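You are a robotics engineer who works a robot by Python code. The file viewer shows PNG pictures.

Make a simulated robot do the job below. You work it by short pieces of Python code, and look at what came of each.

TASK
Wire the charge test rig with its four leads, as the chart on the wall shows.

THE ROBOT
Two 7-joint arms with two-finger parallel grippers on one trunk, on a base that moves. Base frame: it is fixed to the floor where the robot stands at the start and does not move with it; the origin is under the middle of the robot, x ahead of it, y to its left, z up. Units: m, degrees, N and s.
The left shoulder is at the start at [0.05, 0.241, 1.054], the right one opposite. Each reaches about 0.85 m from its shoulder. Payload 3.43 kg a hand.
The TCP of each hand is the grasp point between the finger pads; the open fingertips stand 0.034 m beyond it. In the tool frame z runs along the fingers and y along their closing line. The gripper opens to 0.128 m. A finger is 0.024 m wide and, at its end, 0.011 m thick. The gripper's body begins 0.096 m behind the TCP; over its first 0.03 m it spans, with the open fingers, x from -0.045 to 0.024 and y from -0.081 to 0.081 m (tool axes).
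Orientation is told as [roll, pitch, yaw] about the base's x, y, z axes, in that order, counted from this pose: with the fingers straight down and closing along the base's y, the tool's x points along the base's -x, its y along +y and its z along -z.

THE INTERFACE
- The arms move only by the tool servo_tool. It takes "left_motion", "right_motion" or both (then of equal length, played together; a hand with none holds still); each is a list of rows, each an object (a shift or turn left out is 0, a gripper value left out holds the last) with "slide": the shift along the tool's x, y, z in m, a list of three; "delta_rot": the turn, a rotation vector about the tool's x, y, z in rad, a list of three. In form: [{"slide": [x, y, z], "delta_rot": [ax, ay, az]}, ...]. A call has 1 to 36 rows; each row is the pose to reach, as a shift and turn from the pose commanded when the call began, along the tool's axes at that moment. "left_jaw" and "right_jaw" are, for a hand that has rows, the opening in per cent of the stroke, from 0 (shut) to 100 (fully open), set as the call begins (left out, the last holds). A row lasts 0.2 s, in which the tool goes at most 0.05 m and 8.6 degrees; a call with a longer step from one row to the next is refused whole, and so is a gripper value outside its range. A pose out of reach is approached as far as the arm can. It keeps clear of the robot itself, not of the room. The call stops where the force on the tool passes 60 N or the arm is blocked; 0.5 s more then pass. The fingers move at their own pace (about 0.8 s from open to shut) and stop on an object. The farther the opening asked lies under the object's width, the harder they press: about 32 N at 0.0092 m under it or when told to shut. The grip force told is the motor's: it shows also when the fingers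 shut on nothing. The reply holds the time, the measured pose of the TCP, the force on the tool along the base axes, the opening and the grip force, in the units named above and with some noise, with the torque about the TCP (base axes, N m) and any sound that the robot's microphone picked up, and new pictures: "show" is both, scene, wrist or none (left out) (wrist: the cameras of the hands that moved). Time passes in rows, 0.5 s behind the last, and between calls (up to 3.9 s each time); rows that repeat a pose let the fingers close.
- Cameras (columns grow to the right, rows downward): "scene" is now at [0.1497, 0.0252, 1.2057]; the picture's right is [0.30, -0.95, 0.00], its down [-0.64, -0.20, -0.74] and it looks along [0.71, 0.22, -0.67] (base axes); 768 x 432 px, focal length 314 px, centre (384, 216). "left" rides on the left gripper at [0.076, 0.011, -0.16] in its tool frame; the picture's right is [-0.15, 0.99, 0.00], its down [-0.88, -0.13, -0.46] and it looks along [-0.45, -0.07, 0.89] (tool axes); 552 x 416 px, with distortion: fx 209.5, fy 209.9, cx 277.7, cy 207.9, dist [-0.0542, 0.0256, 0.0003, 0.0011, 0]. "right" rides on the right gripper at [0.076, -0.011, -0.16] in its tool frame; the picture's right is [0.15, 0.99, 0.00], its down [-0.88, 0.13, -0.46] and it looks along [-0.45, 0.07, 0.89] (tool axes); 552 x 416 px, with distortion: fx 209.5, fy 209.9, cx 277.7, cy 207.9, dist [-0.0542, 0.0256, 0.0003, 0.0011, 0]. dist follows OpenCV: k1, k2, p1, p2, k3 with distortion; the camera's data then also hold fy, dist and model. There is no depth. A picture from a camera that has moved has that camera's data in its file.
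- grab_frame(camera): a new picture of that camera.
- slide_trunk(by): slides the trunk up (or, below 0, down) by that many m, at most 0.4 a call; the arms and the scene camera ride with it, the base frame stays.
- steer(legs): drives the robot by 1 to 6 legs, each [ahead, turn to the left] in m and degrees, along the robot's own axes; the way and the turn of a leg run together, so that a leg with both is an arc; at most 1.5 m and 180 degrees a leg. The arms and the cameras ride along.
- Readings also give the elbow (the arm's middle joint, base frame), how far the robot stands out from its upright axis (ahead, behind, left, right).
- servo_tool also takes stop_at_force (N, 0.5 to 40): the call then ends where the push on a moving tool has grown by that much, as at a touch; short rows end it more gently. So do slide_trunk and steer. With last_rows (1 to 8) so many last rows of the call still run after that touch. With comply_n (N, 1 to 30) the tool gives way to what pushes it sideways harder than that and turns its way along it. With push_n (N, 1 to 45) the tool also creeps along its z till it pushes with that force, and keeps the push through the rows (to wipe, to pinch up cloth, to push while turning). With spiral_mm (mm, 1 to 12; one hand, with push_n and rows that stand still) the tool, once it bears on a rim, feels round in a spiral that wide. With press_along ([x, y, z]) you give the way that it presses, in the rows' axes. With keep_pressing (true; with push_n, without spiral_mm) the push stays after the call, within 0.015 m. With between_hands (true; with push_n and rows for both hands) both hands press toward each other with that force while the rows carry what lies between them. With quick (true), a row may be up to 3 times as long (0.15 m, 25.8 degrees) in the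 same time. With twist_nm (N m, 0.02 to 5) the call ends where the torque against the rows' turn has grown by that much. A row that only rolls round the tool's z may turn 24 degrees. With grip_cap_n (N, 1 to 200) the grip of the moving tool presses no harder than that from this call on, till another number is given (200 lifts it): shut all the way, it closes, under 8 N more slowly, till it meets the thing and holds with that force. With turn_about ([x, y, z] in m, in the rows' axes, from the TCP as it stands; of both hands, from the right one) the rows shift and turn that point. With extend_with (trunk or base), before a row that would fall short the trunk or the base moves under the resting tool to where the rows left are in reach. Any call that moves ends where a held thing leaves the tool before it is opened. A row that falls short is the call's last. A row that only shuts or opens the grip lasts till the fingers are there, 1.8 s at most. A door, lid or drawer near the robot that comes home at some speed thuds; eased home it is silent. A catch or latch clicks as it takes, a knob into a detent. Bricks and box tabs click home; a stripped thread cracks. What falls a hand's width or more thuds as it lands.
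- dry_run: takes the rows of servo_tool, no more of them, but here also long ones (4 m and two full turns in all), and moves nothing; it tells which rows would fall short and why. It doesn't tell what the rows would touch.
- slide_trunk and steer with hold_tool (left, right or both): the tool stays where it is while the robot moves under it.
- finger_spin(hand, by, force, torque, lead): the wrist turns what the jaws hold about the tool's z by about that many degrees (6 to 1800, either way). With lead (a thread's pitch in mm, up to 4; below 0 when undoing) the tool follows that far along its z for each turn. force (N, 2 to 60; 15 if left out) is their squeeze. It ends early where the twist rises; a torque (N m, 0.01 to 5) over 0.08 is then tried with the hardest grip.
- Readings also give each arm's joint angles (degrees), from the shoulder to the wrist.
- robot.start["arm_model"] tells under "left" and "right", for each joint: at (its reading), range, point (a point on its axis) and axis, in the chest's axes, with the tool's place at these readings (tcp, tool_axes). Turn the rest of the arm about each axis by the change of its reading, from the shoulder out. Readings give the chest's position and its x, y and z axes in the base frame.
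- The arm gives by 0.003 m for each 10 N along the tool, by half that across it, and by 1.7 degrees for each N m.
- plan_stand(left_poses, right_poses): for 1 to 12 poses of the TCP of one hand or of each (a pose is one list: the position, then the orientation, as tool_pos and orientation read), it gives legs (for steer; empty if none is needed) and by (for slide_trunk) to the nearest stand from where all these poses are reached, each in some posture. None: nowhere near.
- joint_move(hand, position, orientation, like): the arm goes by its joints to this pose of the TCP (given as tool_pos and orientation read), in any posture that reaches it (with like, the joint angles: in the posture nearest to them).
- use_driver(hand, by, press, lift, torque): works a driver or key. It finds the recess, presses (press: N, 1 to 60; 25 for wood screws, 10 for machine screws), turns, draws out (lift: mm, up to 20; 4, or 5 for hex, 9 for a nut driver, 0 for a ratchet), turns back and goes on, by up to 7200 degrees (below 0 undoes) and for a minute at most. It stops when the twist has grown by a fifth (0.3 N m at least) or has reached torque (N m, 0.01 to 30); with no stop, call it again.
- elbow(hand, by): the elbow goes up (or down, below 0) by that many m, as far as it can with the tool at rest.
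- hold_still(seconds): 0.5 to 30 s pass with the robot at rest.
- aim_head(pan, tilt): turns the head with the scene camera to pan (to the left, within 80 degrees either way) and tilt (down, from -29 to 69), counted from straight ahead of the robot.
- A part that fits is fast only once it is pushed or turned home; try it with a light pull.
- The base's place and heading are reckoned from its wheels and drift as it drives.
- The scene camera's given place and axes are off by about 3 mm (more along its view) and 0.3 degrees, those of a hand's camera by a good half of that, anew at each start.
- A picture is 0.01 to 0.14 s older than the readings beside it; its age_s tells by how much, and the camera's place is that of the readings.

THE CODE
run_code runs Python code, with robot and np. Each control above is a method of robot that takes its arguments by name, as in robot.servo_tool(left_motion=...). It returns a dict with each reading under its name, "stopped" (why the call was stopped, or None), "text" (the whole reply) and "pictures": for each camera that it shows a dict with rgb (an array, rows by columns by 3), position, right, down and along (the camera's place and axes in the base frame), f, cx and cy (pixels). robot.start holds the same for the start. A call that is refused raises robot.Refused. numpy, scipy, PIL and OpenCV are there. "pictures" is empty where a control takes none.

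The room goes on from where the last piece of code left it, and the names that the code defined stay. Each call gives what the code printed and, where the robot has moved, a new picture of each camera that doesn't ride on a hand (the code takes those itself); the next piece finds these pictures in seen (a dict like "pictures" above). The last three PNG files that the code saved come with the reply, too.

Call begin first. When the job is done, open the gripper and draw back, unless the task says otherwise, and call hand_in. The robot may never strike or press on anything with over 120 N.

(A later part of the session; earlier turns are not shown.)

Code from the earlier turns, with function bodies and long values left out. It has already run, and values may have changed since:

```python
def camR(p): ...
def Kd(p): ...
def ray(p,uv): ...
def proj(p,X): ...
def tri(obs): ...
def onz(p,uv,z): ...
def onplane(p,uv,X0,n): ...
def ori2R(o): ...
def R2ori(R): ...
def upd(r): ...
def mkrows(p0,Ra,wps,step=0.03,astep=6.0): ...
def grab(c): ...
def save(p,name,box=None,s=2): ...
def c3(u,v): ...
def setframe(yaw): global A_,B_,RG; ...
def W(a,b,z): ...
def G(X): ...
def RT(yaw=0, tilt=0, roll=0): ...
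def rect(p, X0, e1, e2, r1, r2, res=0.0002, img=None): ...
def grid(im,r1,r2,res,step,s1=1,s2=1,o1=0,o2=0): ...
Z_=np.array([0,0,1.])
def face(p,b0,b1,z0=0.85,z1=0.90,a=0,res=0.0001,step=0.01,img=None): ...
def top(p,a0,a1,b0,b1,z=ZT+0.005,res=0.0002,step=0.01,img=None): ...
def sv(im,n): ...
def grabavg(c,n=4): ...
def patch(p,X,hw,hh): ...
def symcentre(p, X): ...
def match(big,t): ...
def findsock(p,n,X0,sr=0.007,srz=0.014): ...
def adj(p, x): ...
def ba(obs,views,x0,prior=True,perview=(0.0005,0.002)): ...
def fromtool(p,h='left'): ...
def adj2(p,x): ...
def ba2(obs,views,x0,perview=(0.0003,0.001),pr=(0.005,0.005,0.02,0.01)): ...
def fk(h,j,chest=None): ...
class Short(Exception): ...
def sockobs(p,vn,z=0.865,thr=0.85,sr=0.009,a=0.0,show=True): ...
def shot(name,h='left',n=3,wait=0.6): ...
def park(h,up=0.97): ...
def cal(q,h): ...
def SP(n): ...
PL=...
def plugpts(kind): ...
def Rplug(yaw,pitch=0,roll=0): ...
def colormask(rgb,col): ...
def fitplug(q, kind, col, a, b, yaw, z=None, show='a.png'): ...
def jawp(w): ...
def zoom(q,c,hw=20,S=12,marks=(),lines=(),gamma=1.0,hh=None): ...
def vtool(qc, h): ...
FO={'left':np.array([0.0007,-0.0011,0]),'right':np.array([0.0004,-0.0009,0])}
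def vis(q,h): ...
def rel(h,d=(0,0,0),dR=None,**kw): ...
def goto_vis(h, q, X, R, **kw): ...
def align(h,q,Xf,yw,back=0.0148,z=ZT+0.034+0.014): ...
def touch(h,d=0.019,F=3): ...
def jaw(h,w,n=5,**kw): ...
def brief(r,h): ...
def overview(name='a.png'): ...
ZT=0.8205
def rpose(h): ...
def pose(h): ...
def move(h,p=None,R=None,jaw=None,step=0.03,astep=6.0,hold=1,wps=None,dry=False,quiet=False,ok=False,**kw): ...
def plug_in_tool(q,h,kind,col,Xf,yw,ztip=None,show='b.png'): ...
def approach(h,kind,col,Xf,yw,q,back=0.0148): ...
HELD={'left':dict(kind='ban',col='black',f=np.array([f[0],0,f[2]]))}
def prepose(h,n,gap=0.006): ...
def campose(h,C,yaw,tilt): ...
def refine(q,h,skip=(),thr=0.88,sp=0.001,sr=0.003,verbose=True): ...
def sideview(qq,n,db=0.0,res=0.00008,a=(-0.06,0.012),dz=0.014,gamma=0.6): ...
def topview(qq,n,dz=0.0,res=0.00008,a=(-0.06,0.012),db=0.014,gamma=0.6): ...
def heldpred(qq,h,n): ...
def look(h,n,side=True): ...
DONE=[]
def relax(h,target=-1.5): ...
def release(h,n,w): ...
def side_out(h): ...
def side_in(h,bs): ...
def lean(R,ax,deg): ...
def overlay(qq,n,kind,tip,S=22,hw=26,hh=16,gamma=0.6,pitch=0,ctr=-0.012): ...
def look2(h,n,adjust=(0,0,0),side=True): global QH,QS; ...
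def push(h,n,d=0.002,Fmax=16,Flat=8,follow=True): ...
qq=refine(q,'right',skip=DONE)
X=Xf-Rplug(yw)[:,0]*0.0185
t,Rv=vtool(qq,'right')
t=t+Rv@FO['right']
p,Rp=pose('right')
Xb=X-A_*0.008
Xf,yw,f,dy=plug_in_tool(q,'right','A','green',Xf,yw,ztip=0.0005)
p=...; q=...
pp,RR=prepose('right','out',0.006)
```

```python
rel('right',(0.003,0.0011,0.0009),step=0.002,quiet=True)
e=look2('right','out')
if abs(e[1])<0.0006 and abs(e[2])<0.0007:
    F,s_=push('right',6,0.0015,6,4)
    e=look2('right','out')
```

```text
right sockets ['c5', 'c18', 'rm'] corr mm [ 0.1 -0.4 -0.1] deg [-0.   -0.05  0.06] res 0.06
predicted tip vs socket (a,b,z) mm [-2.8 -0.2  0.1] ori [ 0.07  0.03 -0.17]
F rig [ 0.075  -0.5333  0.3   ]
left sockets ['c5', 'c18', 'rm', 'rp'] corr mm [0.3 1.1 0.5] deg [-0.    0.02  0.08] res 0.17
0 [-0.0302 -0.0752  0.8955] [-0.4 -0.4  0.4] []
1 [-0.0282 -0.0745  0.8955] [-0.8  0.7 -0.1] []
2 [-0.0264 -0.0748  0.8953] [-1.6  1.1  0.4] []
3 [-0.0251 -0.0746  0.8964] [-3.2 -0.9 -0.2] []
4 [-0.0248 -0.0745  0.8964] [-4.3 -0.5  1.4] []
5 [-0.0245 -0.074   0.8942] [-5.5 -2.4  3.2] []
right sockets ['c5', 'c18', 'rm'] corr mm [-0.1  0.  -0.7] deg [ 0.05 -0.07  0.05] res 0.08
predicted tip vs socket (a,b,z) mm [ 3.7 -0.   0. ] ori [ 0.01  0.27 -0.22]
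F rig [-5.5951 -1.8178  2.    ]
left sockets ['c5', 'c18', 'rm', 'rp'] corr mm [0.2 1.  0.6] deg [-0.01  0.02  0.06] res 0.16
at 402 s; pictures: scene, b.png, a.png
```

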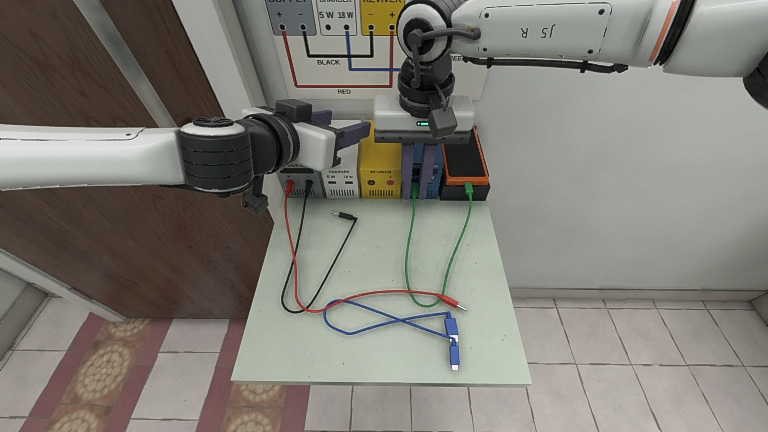

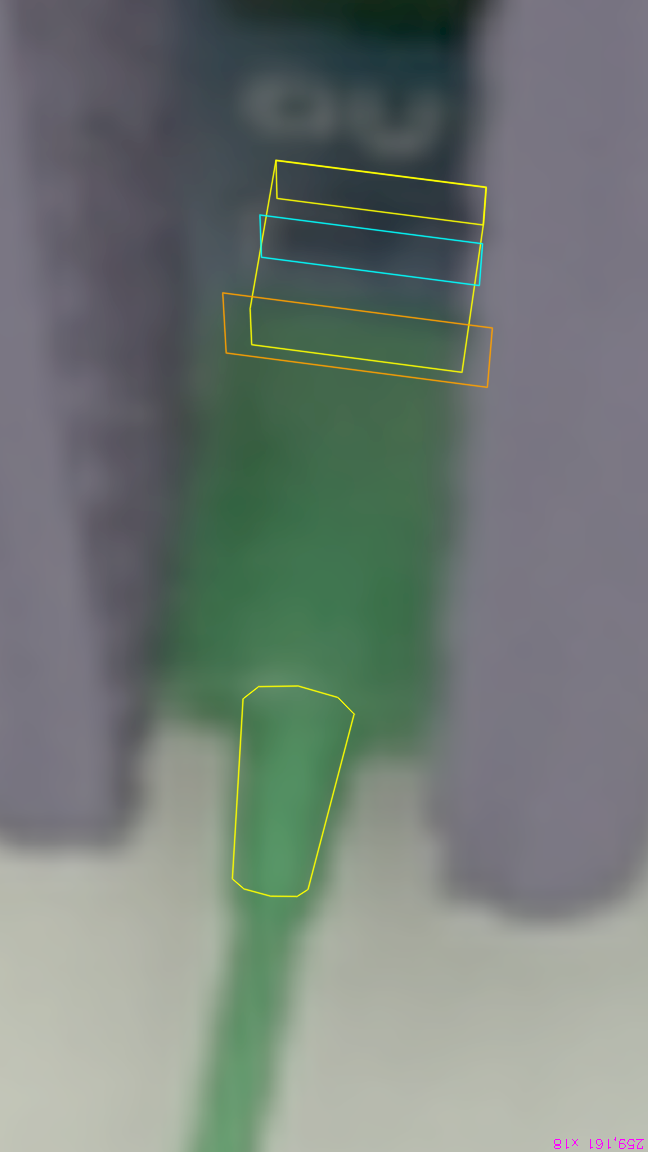

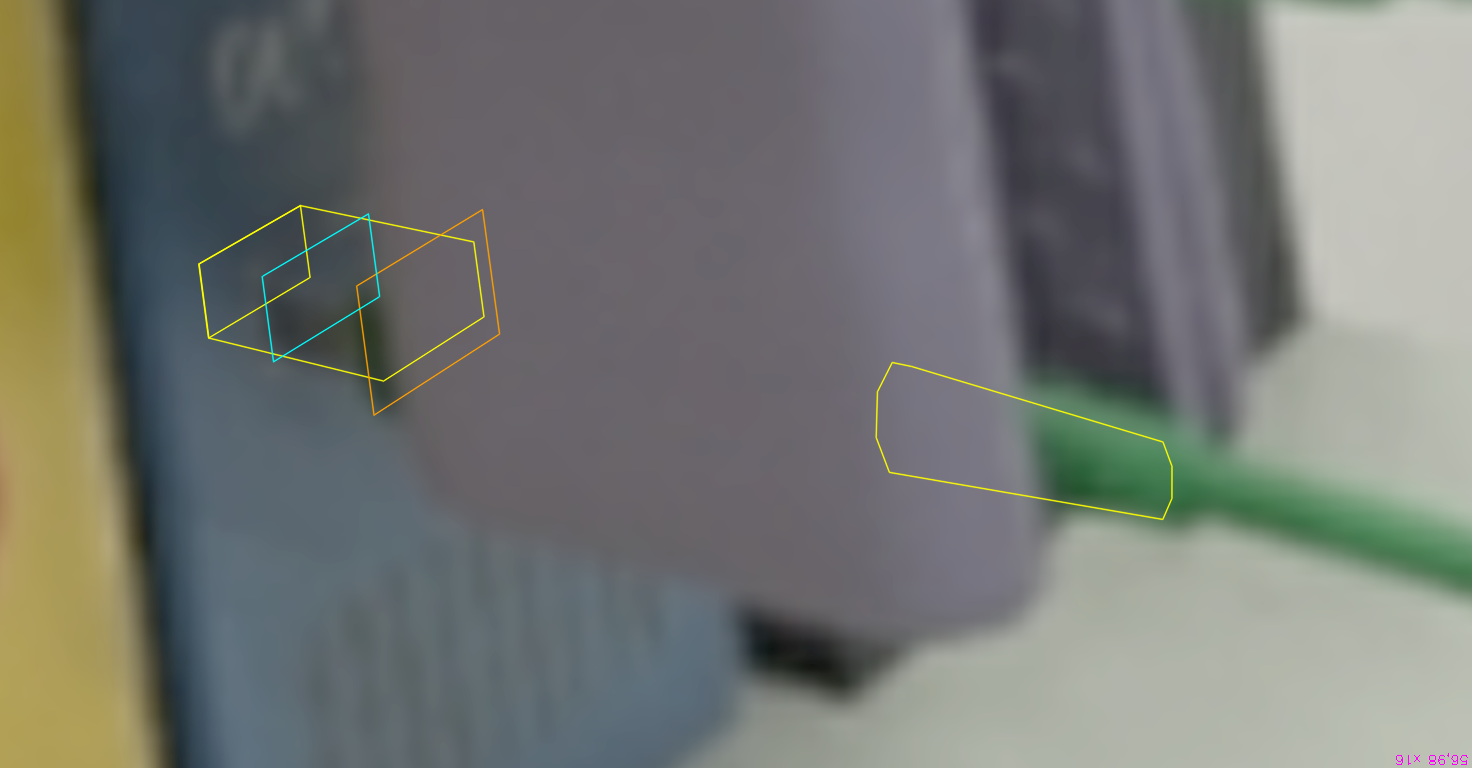

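```python
F,s_=push('right',12,0.0012,15,6)
e=look2('right','out')
```

```text
0 [-0.0242 -0.0744  0.8949] [-7.7 -1.3  3.4] []
1 [-0.024  -0.0744  0.895 ] [-7.4 -1.6  0.7] []
2 [-0.0227 -0.0738  0.8956] [-8.2 -0.   0.5] []
3 [-0.0223 -0.0745  0.8948] [-10.7  -2.2   1.3] []
4 [-0.0199 -0.0743  0.8947] [-8.5  0.6  0.9] ['heard: snap']
5 [-0.0182 -0.0737  0.8956] [-8.6 -1.6  1.9] []
6 [-0.0178 -0.0738  0.8956] [-10.4  -1.9   2.8] []
7 [-0.0177 -0.0738  0.8957] [-12.1  -0.3   1.6] []
8 [-0.0178 -0.0743  0.8957] [-15.5  -0.1   1.7] []
right sockets ['c5', 'c18', 'rm'] corr mm [-0.6 -0.1 -0.8] deg [ 0.1  -0.06 -0.03] res 0.08
predicted tip vs socket (a,b,z) mm [ 9.7  0.3 -0.1] ori [-0.05  1.07  0.09]
F rig [-15.8125  -0.235    1.2   ]
left sockets ['c5', 'c18', 'rm', 'rp'] corr mm [0.  0.6 0.9] deg [-0.03 -0.02  0.05] res 0.15
at 415 s; pictures: scene, b.png, a.png
```

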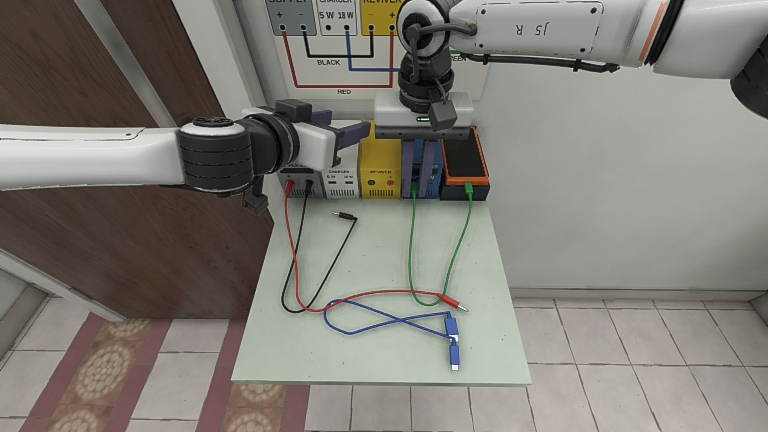

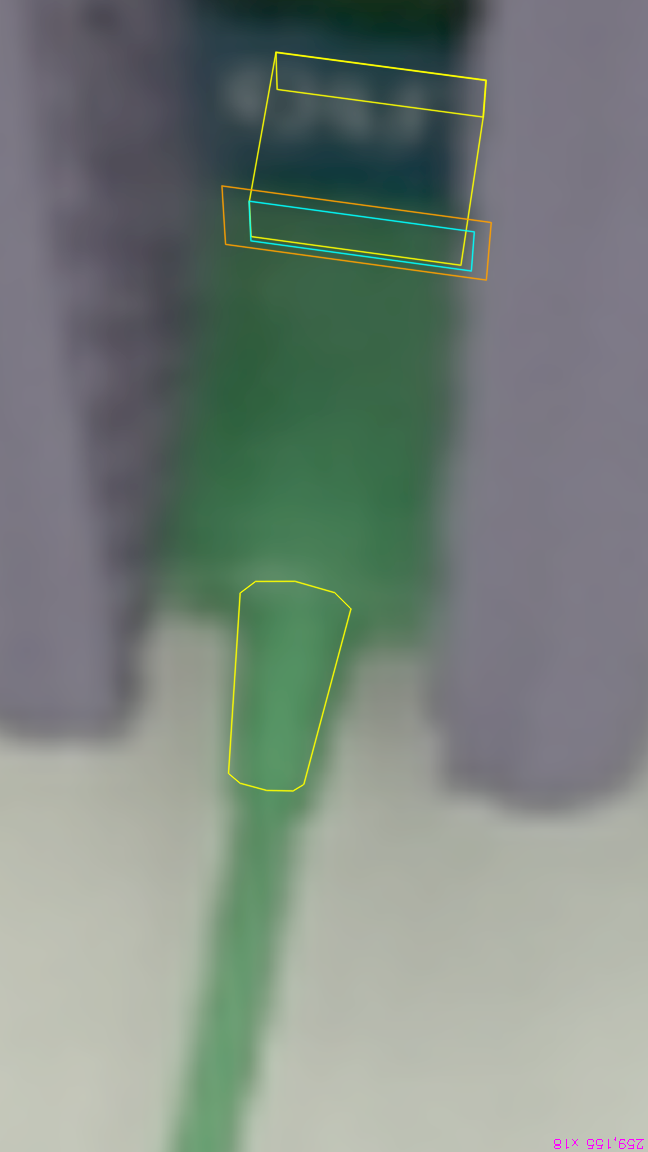

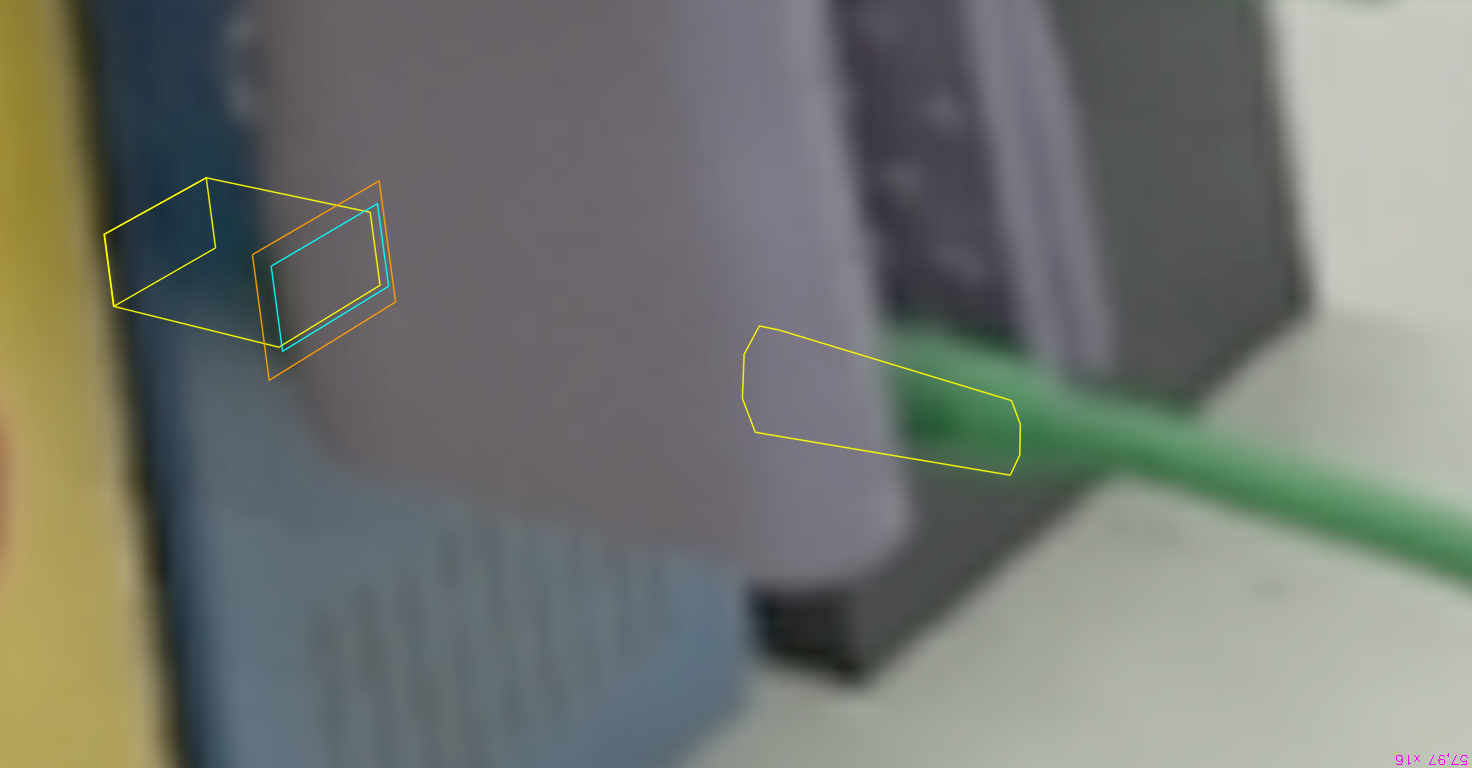

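```python
release('right','out',0.021)
rel('right',(-0.02,-0.02,0.04),quiet=True)
QS=refine(shot('tmp2','left'),'left',skip=DONE);sv(np.ascontiguousarray(overlay(QS,'out','A',(0.0095,0,0),S=12,hw=50,hh=26,ctr=-0.02)),'c.png')
park('right')
p,R=pose('left')
move('left',wps=[(p+Z_*0.04,R),(W(-0.06,0.07,1.0),RT(10,25)),(W(-0.046,0.045,0.95),RT(60)),(W(-0.046,0.045,0.90),RT(76))],jaw=jawp(0.022),astep=7)
q=shot('tmp','left');Xf,yw=fitplug(cal(q,'left'),'ban','black',-0.043,0.047,77,show='b.png');save(q,'a.png',s=2)
```

```text
relax [-5.1 -0.   0.2] [-6.   0.7 -0.3]
relax [-1.6  0.1 -0. ] [-2.6  1.1 -0.4]
t 418.3 right G [-0.0183 -0.0745  0.8949] ori [0.3, 0.2, 13.9] F [0.0, 0.5, -0.4] T [0.03, 0.0, -0.03] w 0.0211 gf 0.0
t 420.3 right G [-0.0203 -0.0755  0.9263] ori [0.4, 0.2, 13.9] F [-1.1, 0.3, -0.1] T [0.02, 0.01, 0.02] w 0.0211 gf 0.1
left sockets ['c5', 'c18', 'rm', 'rp'] corr mm [0.5 1.  0.4] deg [-0.01  0.05  0.06] res 0.17
t 429.1 left G [-0.0476  0.0466  0.9002] ori [0.1, 0.0, 90.0] F [-0.5, 0.1, 0.2] T [-0.02, -0.02, -0.01] w 0.0224 gf 0.0
plug front [-0.0433  0.0553  0.825 ] yaw 72.2 centre [-0.0469  0.0438  0.825 ]
at 430 s; pictures: scene, c.png, b.png, a.png
```

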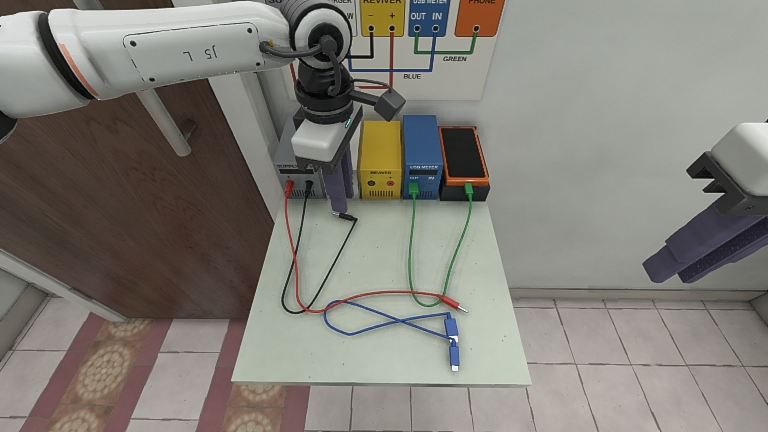

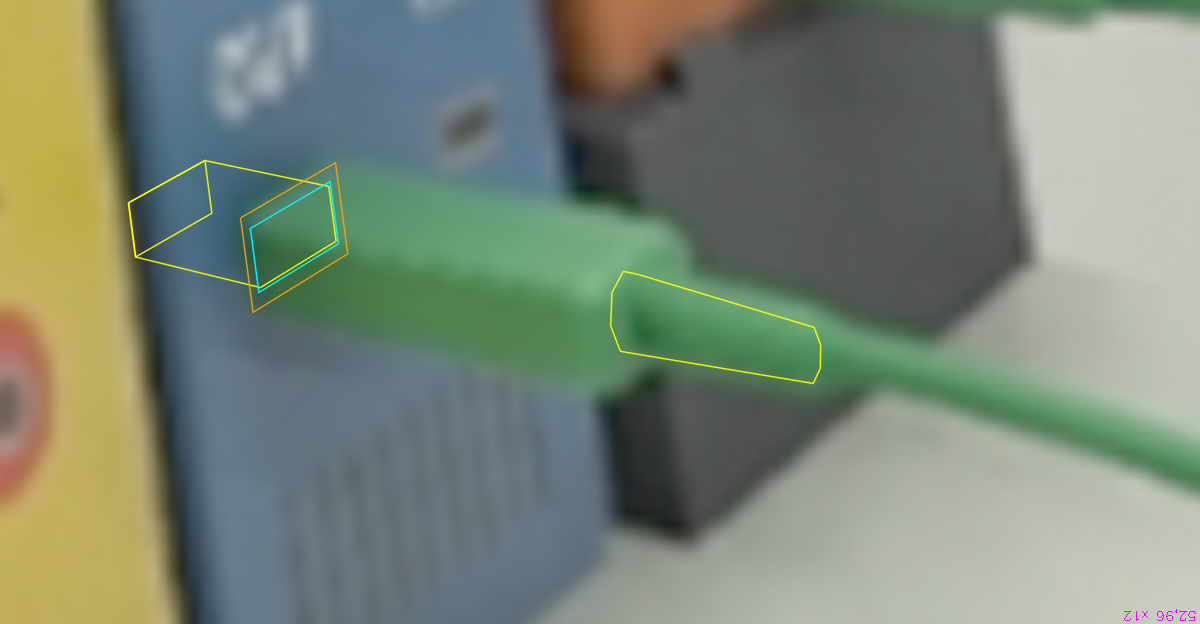

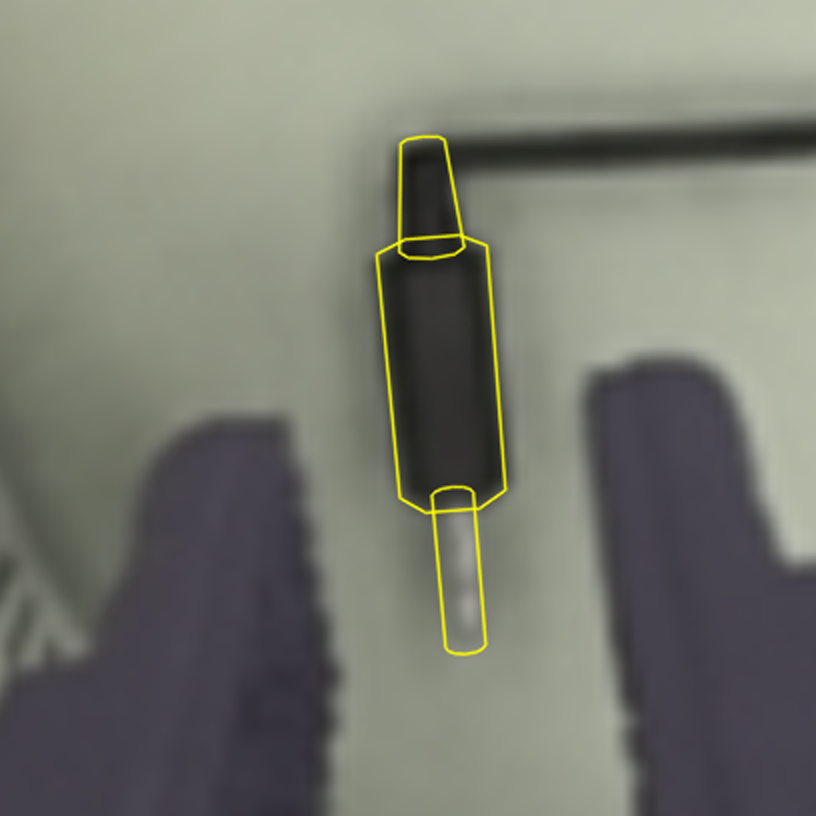

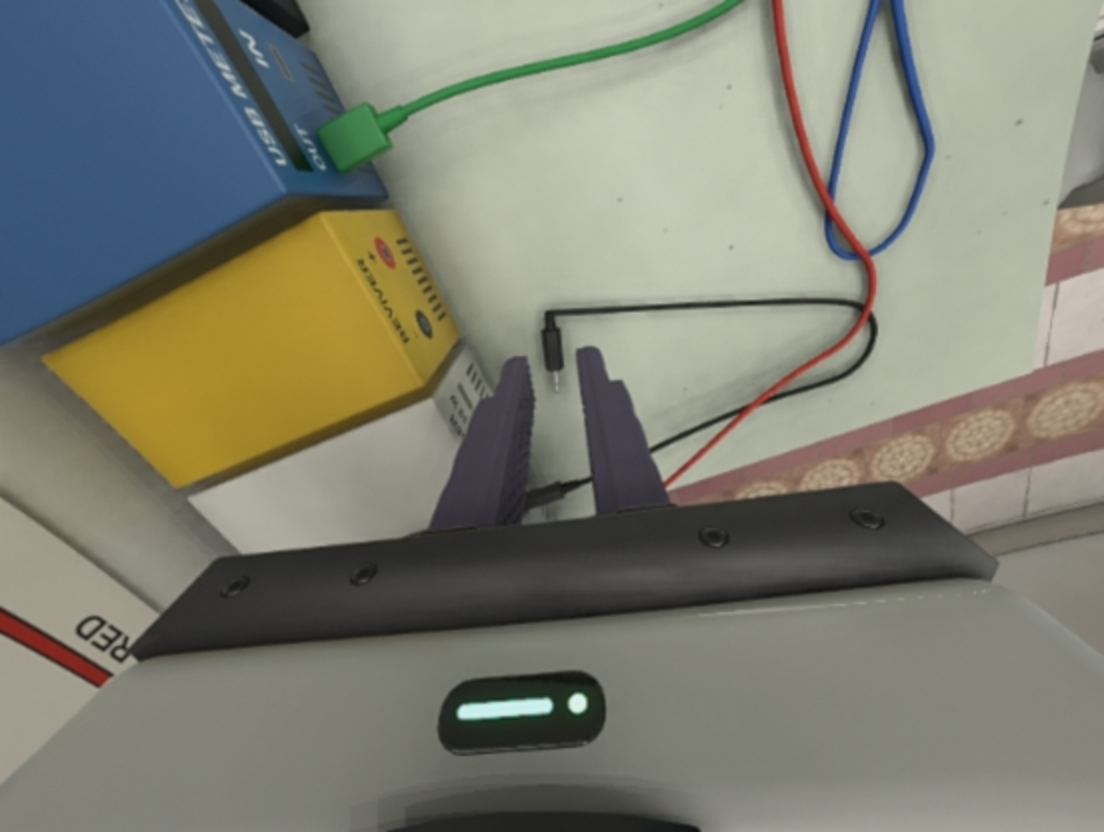

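```python
Xf,yw=approach('left','ban','black',Xf,yw,q,back=0.0145)
rel('left',(0,0,0.0008),quiet=True)
q=shot('tmp');Xf,yw,f,dy=plug_in_tool(q,'left','ban','black',Xf,yw,ztip=0.0008)
```

```text
plug front [-0.0444  0.0552  0.825 ] yaw 72.1 centre [-0.0481  0.0438  0.825 ]
  front in tool [-0.0146 -0.0003  0.0419] dyaw -0.1
t 436.1 left G [-0.0472  0.0419  0.8544] ori [-0.2, 0.0, 86.0] F [-0.1, 0.6, 0.4] T [0.01, 0.02, 0.01] w 0.0224 gf 0.2
   > stopped in row 22 (left hand): the force on the tool changed by as much as was asked; the commanded pose now lies on the row's line, as far along as the tool got
plug front [-0.0422  0.0553  0.825 ] yaw 70.5 centre [-0.0462  0.044   0.825 ]
  front in tool [-0.0145  0.0009  0.0303] dyaw -1.7
at 437 s; pictures: scene, b.png
```

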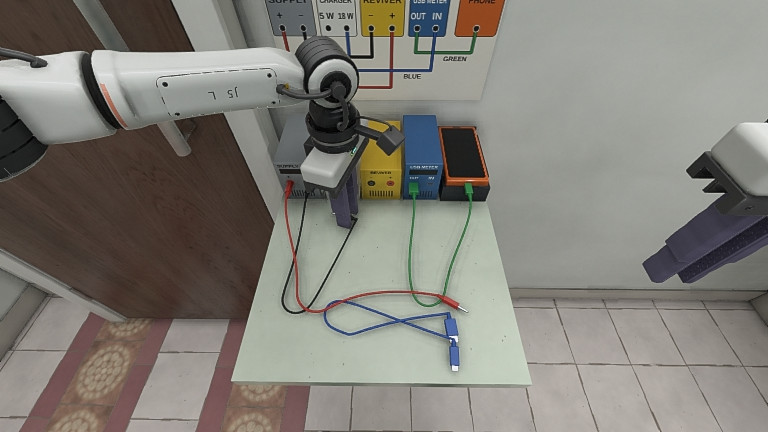

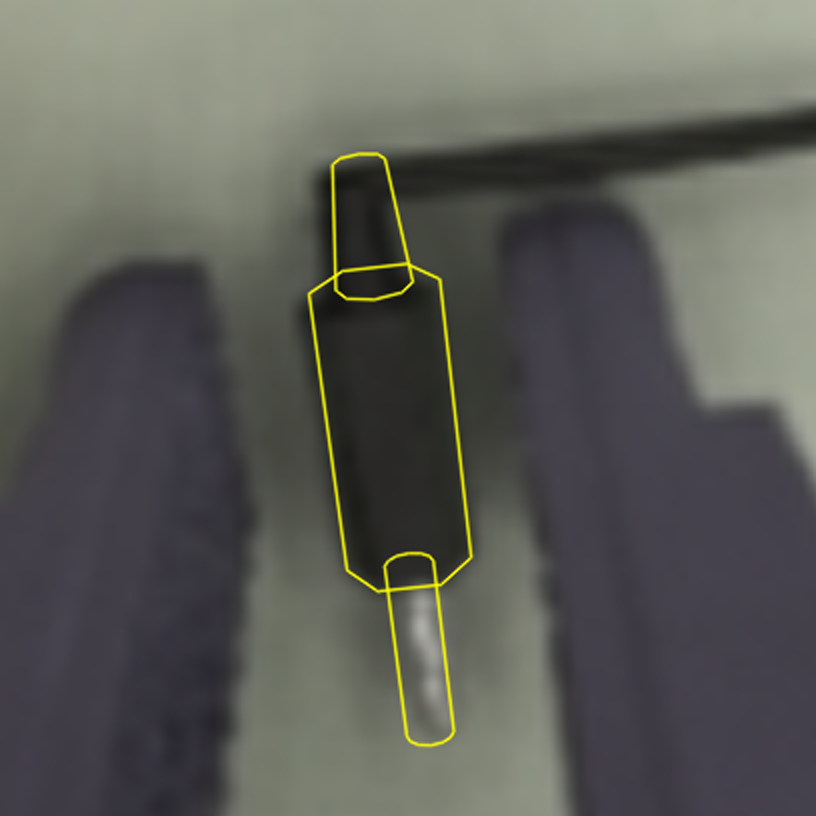

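```python
jaw('left',0.0)
HELD['left']=dict(kind='ban',col='black',f=np.array([f[0]-0.0002,0,f[2]]))
pp,RR=prepose('left','rm',0.006)
p,R=pose('left')
move('left',wps=[(p+Z_*0.025-A_*0.003,R),(W(-0.046,0.012,0.893),RT(20)),(pp,RR)],step=0.008,astep=4)
side_in('right',-0.003)
e=look2('left','rm')
```

```text
t 438.8 left G [-0.0455  0.043   0.8553] ori [-0.3, 0.0, 86.0] F [0.3, -0.7, 0.0] T [-0.01, -0.03, 0.02] w 0.0098 gf 31.9
t 443.9 left G [-0.0352  0.0016  0.8929] ori [0.2, 0.2, 13.8] F [-0.8, 0.5, -0.5] T [0.01, 0.02, 0.0] w 0.0098 gf 32.1
every row is in reach
t 447.5 right G [ 0.0429 -0.123   0.9531] ori [0.0, -63.9, 38.9] F [-0.5, 0.0, -0.3] T [0.01, -0.02, 0.03] w 0.0637 gf 0.1
left sockets ['c5', 'c18'] corr mm [ 0.2 -0.2  0.8] deg [-0.06  0.01  0.03] res 0.11
predicted tip vs socket (a,b,z) mm [-5.4  0.4  0.3] ori [ 0.06  0.03 -0.03]
F rig [-0.3373 -0.535  -0.1   ]
right sockets ['rm', 'rp', 'inn'] corr mm [-0.1  0.1 -1.1] deg [ 0.08 -0.08  0.01] res 0.09
at 448 s; pictures: scene, b.png, a.png
```

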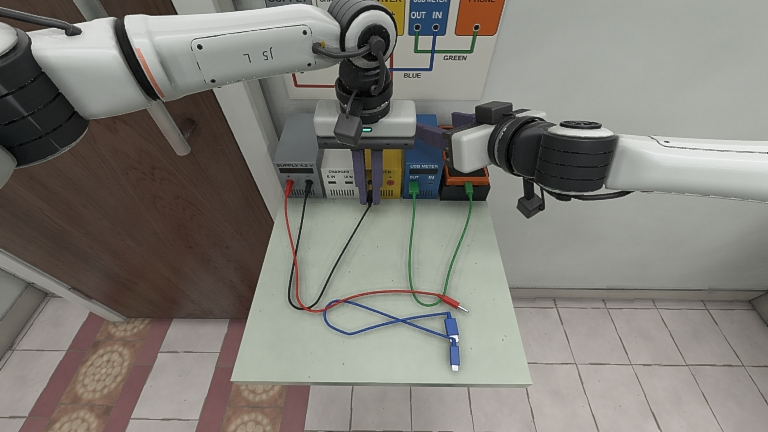

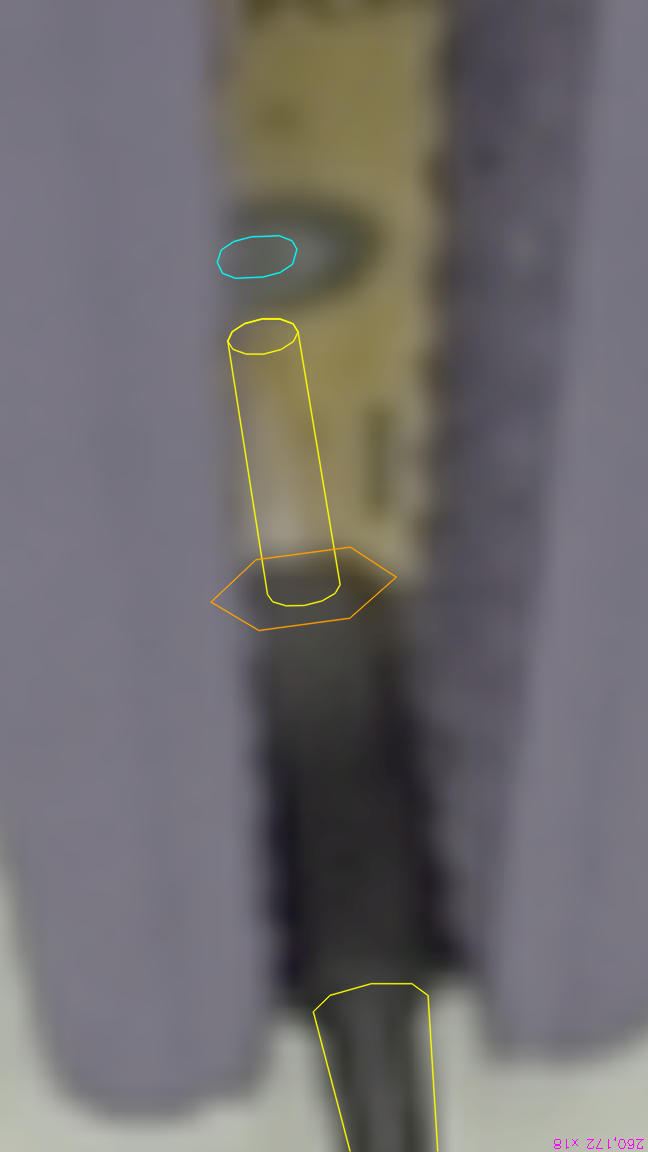

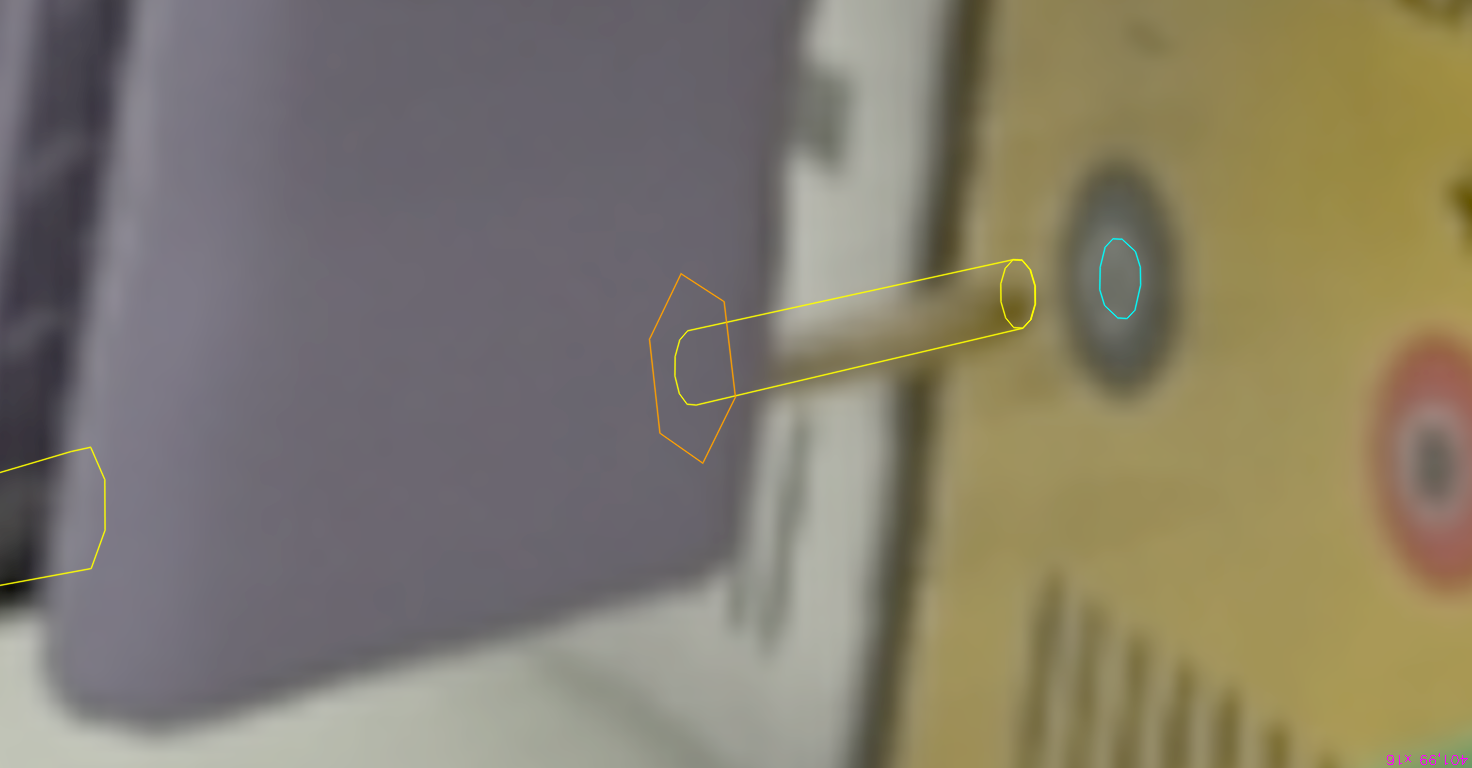

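```python
rel('left',(0.003,-0.0005,0.0004),step=0.002,quiet=True)
F,s_=push('left',4,0.002,7,5)
e=look2('left','rm')
if e[0]>0.0025 and F[0]>-7:
    F,s_=push('left',12,0.0018,14.5,8)
    e=look2('left','rm')
```

```text
0 [-0.0293  0.0011  0.893 ] [ 0.  -0.4 -0.1] []
1 [-0.0284  0.0014  0.895 ] [ 0.1 -1.2  1. ] []
2 [-0.0276  0.0012  0.894 ] [-1.9 -1.1  2.3] []
3 [-0.0251  0.0006  0.8944] [-3.2  0.4  0.2] []
left sockets ['c5', 'c18'] corr mm [ 0.4  0.1 -0.2] deg [-0.03 -0.    0.02] res 0.05
predicted tip vs socket (a,b,z) mm [ 4.9  0.  -0.2] ori [ 0.12  0.18 -0.03]
F rig [-2.8878  0.4004  1.    ]
right sockets ['rp', 'inn'] corr mm [-0.2  0.1 -1. ] deg [ 0.07 -0.06  0.01] res 0.04
0 [-0.024   0.0018  0.8943] [-2.9 -0.2  1.3] []
1 [-0.0223 -0.0005  0.8952] [-2.3  0.4  0.3] []
2 [-0.0208 -0.      0.8949] [-5.7  2.9  2.4] []
3 [-0.0201  0.0003  0.8942] [-7.   0.4  2.5] []
4 [-0.02   0.002  0.895] [-9.7  1.7  1.3] []
5 [-0.0169  0.0009  0.895 ] [-8.1  1.   1.5] []
6 [-0.0145  0.0013  0.8946] [-7.7  1.   1. ] ['heard: snap']
7 [-0.0143  0.0014  0.8947] [-10.8   0.2   1. ] []
8 [-0.0142  0.0013  0.8947] [-14.5   3.    3.7] []
9 [-0.014   0.0014  0.8948] [-18.7   1.3   4.4] []
left sockets ['c5', 'c18'] corr mm [-0.4 -0.2 -0.3] deg [ 0.05 -0.03  0.03] res 0.06
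predicted tip vs socket (a,b,z) mm [16.2  0.1 -0.7] ori [ 0.19  1.23 -0.12]
F rig [-18.5368   1.6698   3.8   ]
right sockets ['rp', 'inn'] corr mm [-1.   0.7 -0.6] deg [0.03 0.02 0.09] res 0.04
at 469 s; pictures: scene, b.png, a.png
```

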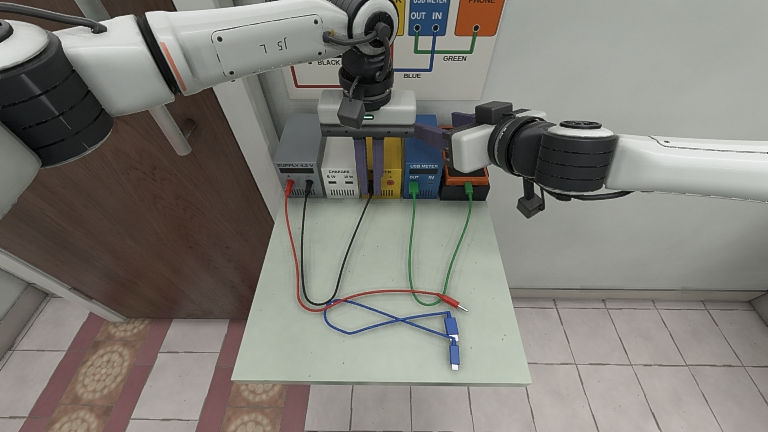

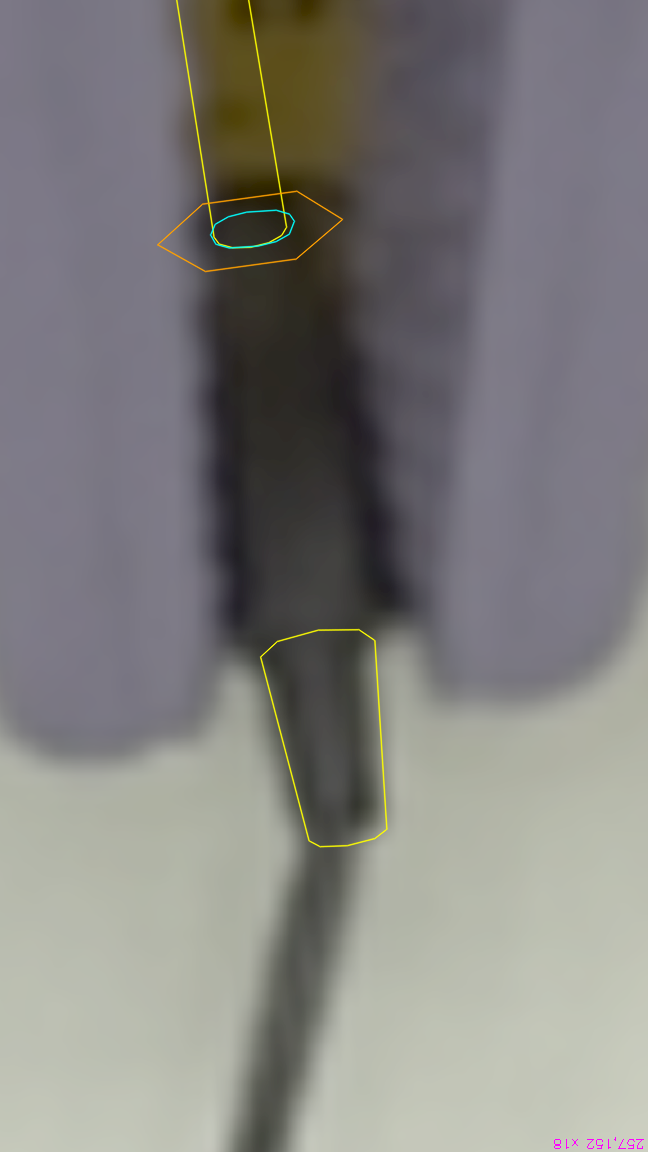

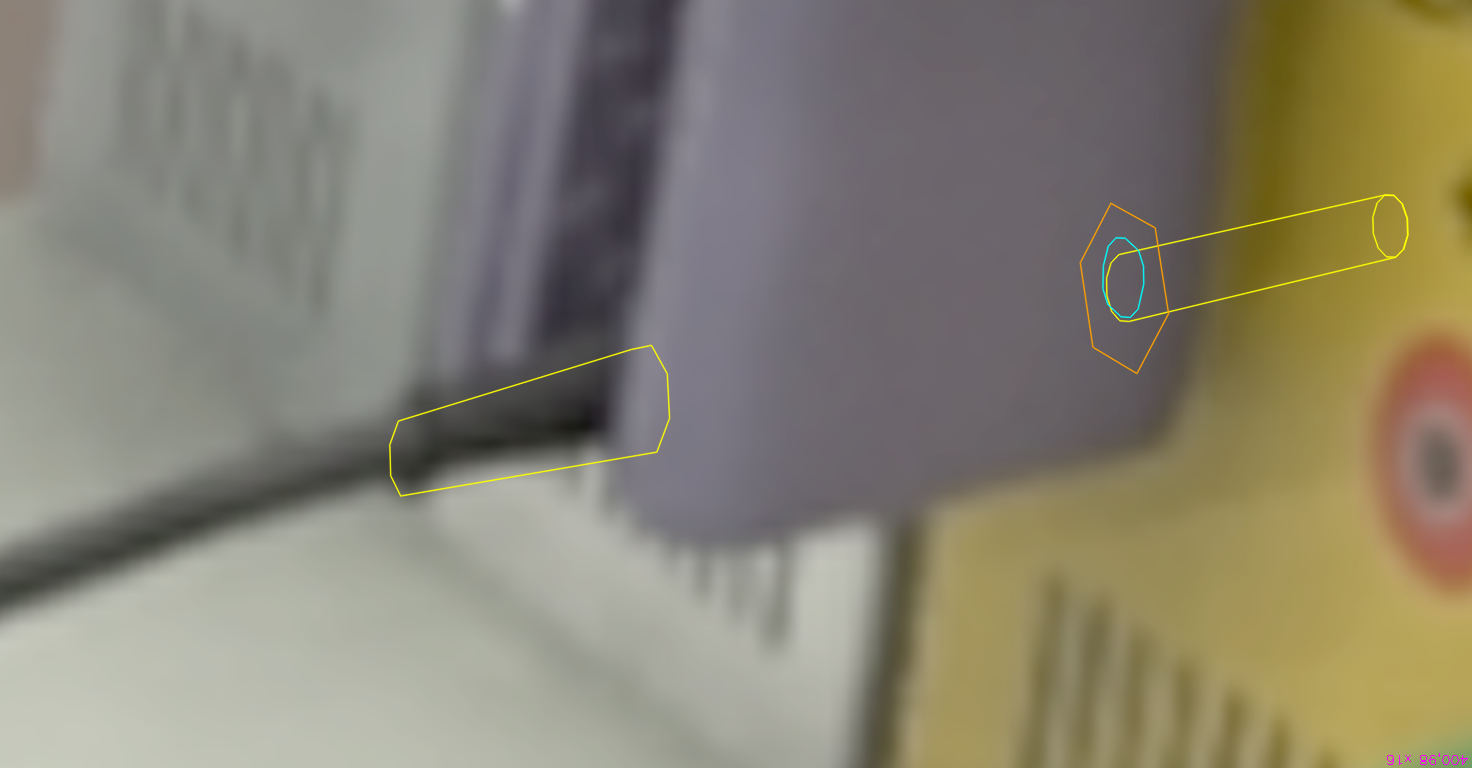

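```python
release('left','rm',0.016)
rel('left',(-0.02,0.02,0.04),quiet=True)
QS=refine(shot('tmp2','right'),'right',skip=DONE);sv(np.ascontiguousarray(overlay(QS,'rm','ban',(0.016,0,0),S=12,hw=50,hh=26,ctr=-0.02)),'c.png')
park('left')
p,R=pose('right')
move('right',wps=[(p+Z_*0.04,R),(W(-0.08,-0.14,1.0),RT(0,25)),(W(-0.16,-0.125,0.97),RT(-70)),(W(-0.2,-0.12,0.915),RT(-120))],jaw=jawp(0.020),astep=7.5)
q=shot('tmp','right');save(q,'b.png',s=2)
sv(top(cal(q,'right'),-0.31,-0.14,-0.19,-0.03,z=ZT+0.004,res=0.00015),'a.png')
```

```text
relax [-6.1  0.3  0.6] [-5.6 -1.1  1.6]
relax [-1.5 -0.2  0.3] [-2.7 -1.5  0.9]
t 473.2 left G [-0.0149  0.002   0.8952] ori [-0.1, -0.1, 13.7] F [0.7, -0.4, -0.5] T [-0.01, 0.01, 0.02] w 0.016 gf 0.0
t 475.2 left G [-0.0166  0.0025  0.9259] ori [-0.1, -0.1, 13.7] F [-0.9, 0.3, -0.7] T [-0.03, 0.01, 0.03] w 0.016 gf 0.1
right sockets ['c5', 'c18', 'rp', 'inn'] corr mm [-0.8  0.5 -0.7] deg [0.04 0.01 0.08] res 0.11
t 484.7 right G [-0.2009 -0.121   0.9147] ori [0.0, 0.1, -106.2] F [0.2, 0.4, -0.4] T [0.0, 0.01, 0.01] w 0.0197 gf 0.1
at 485 s; pictures: scene, c.png, b.png, a.png
```

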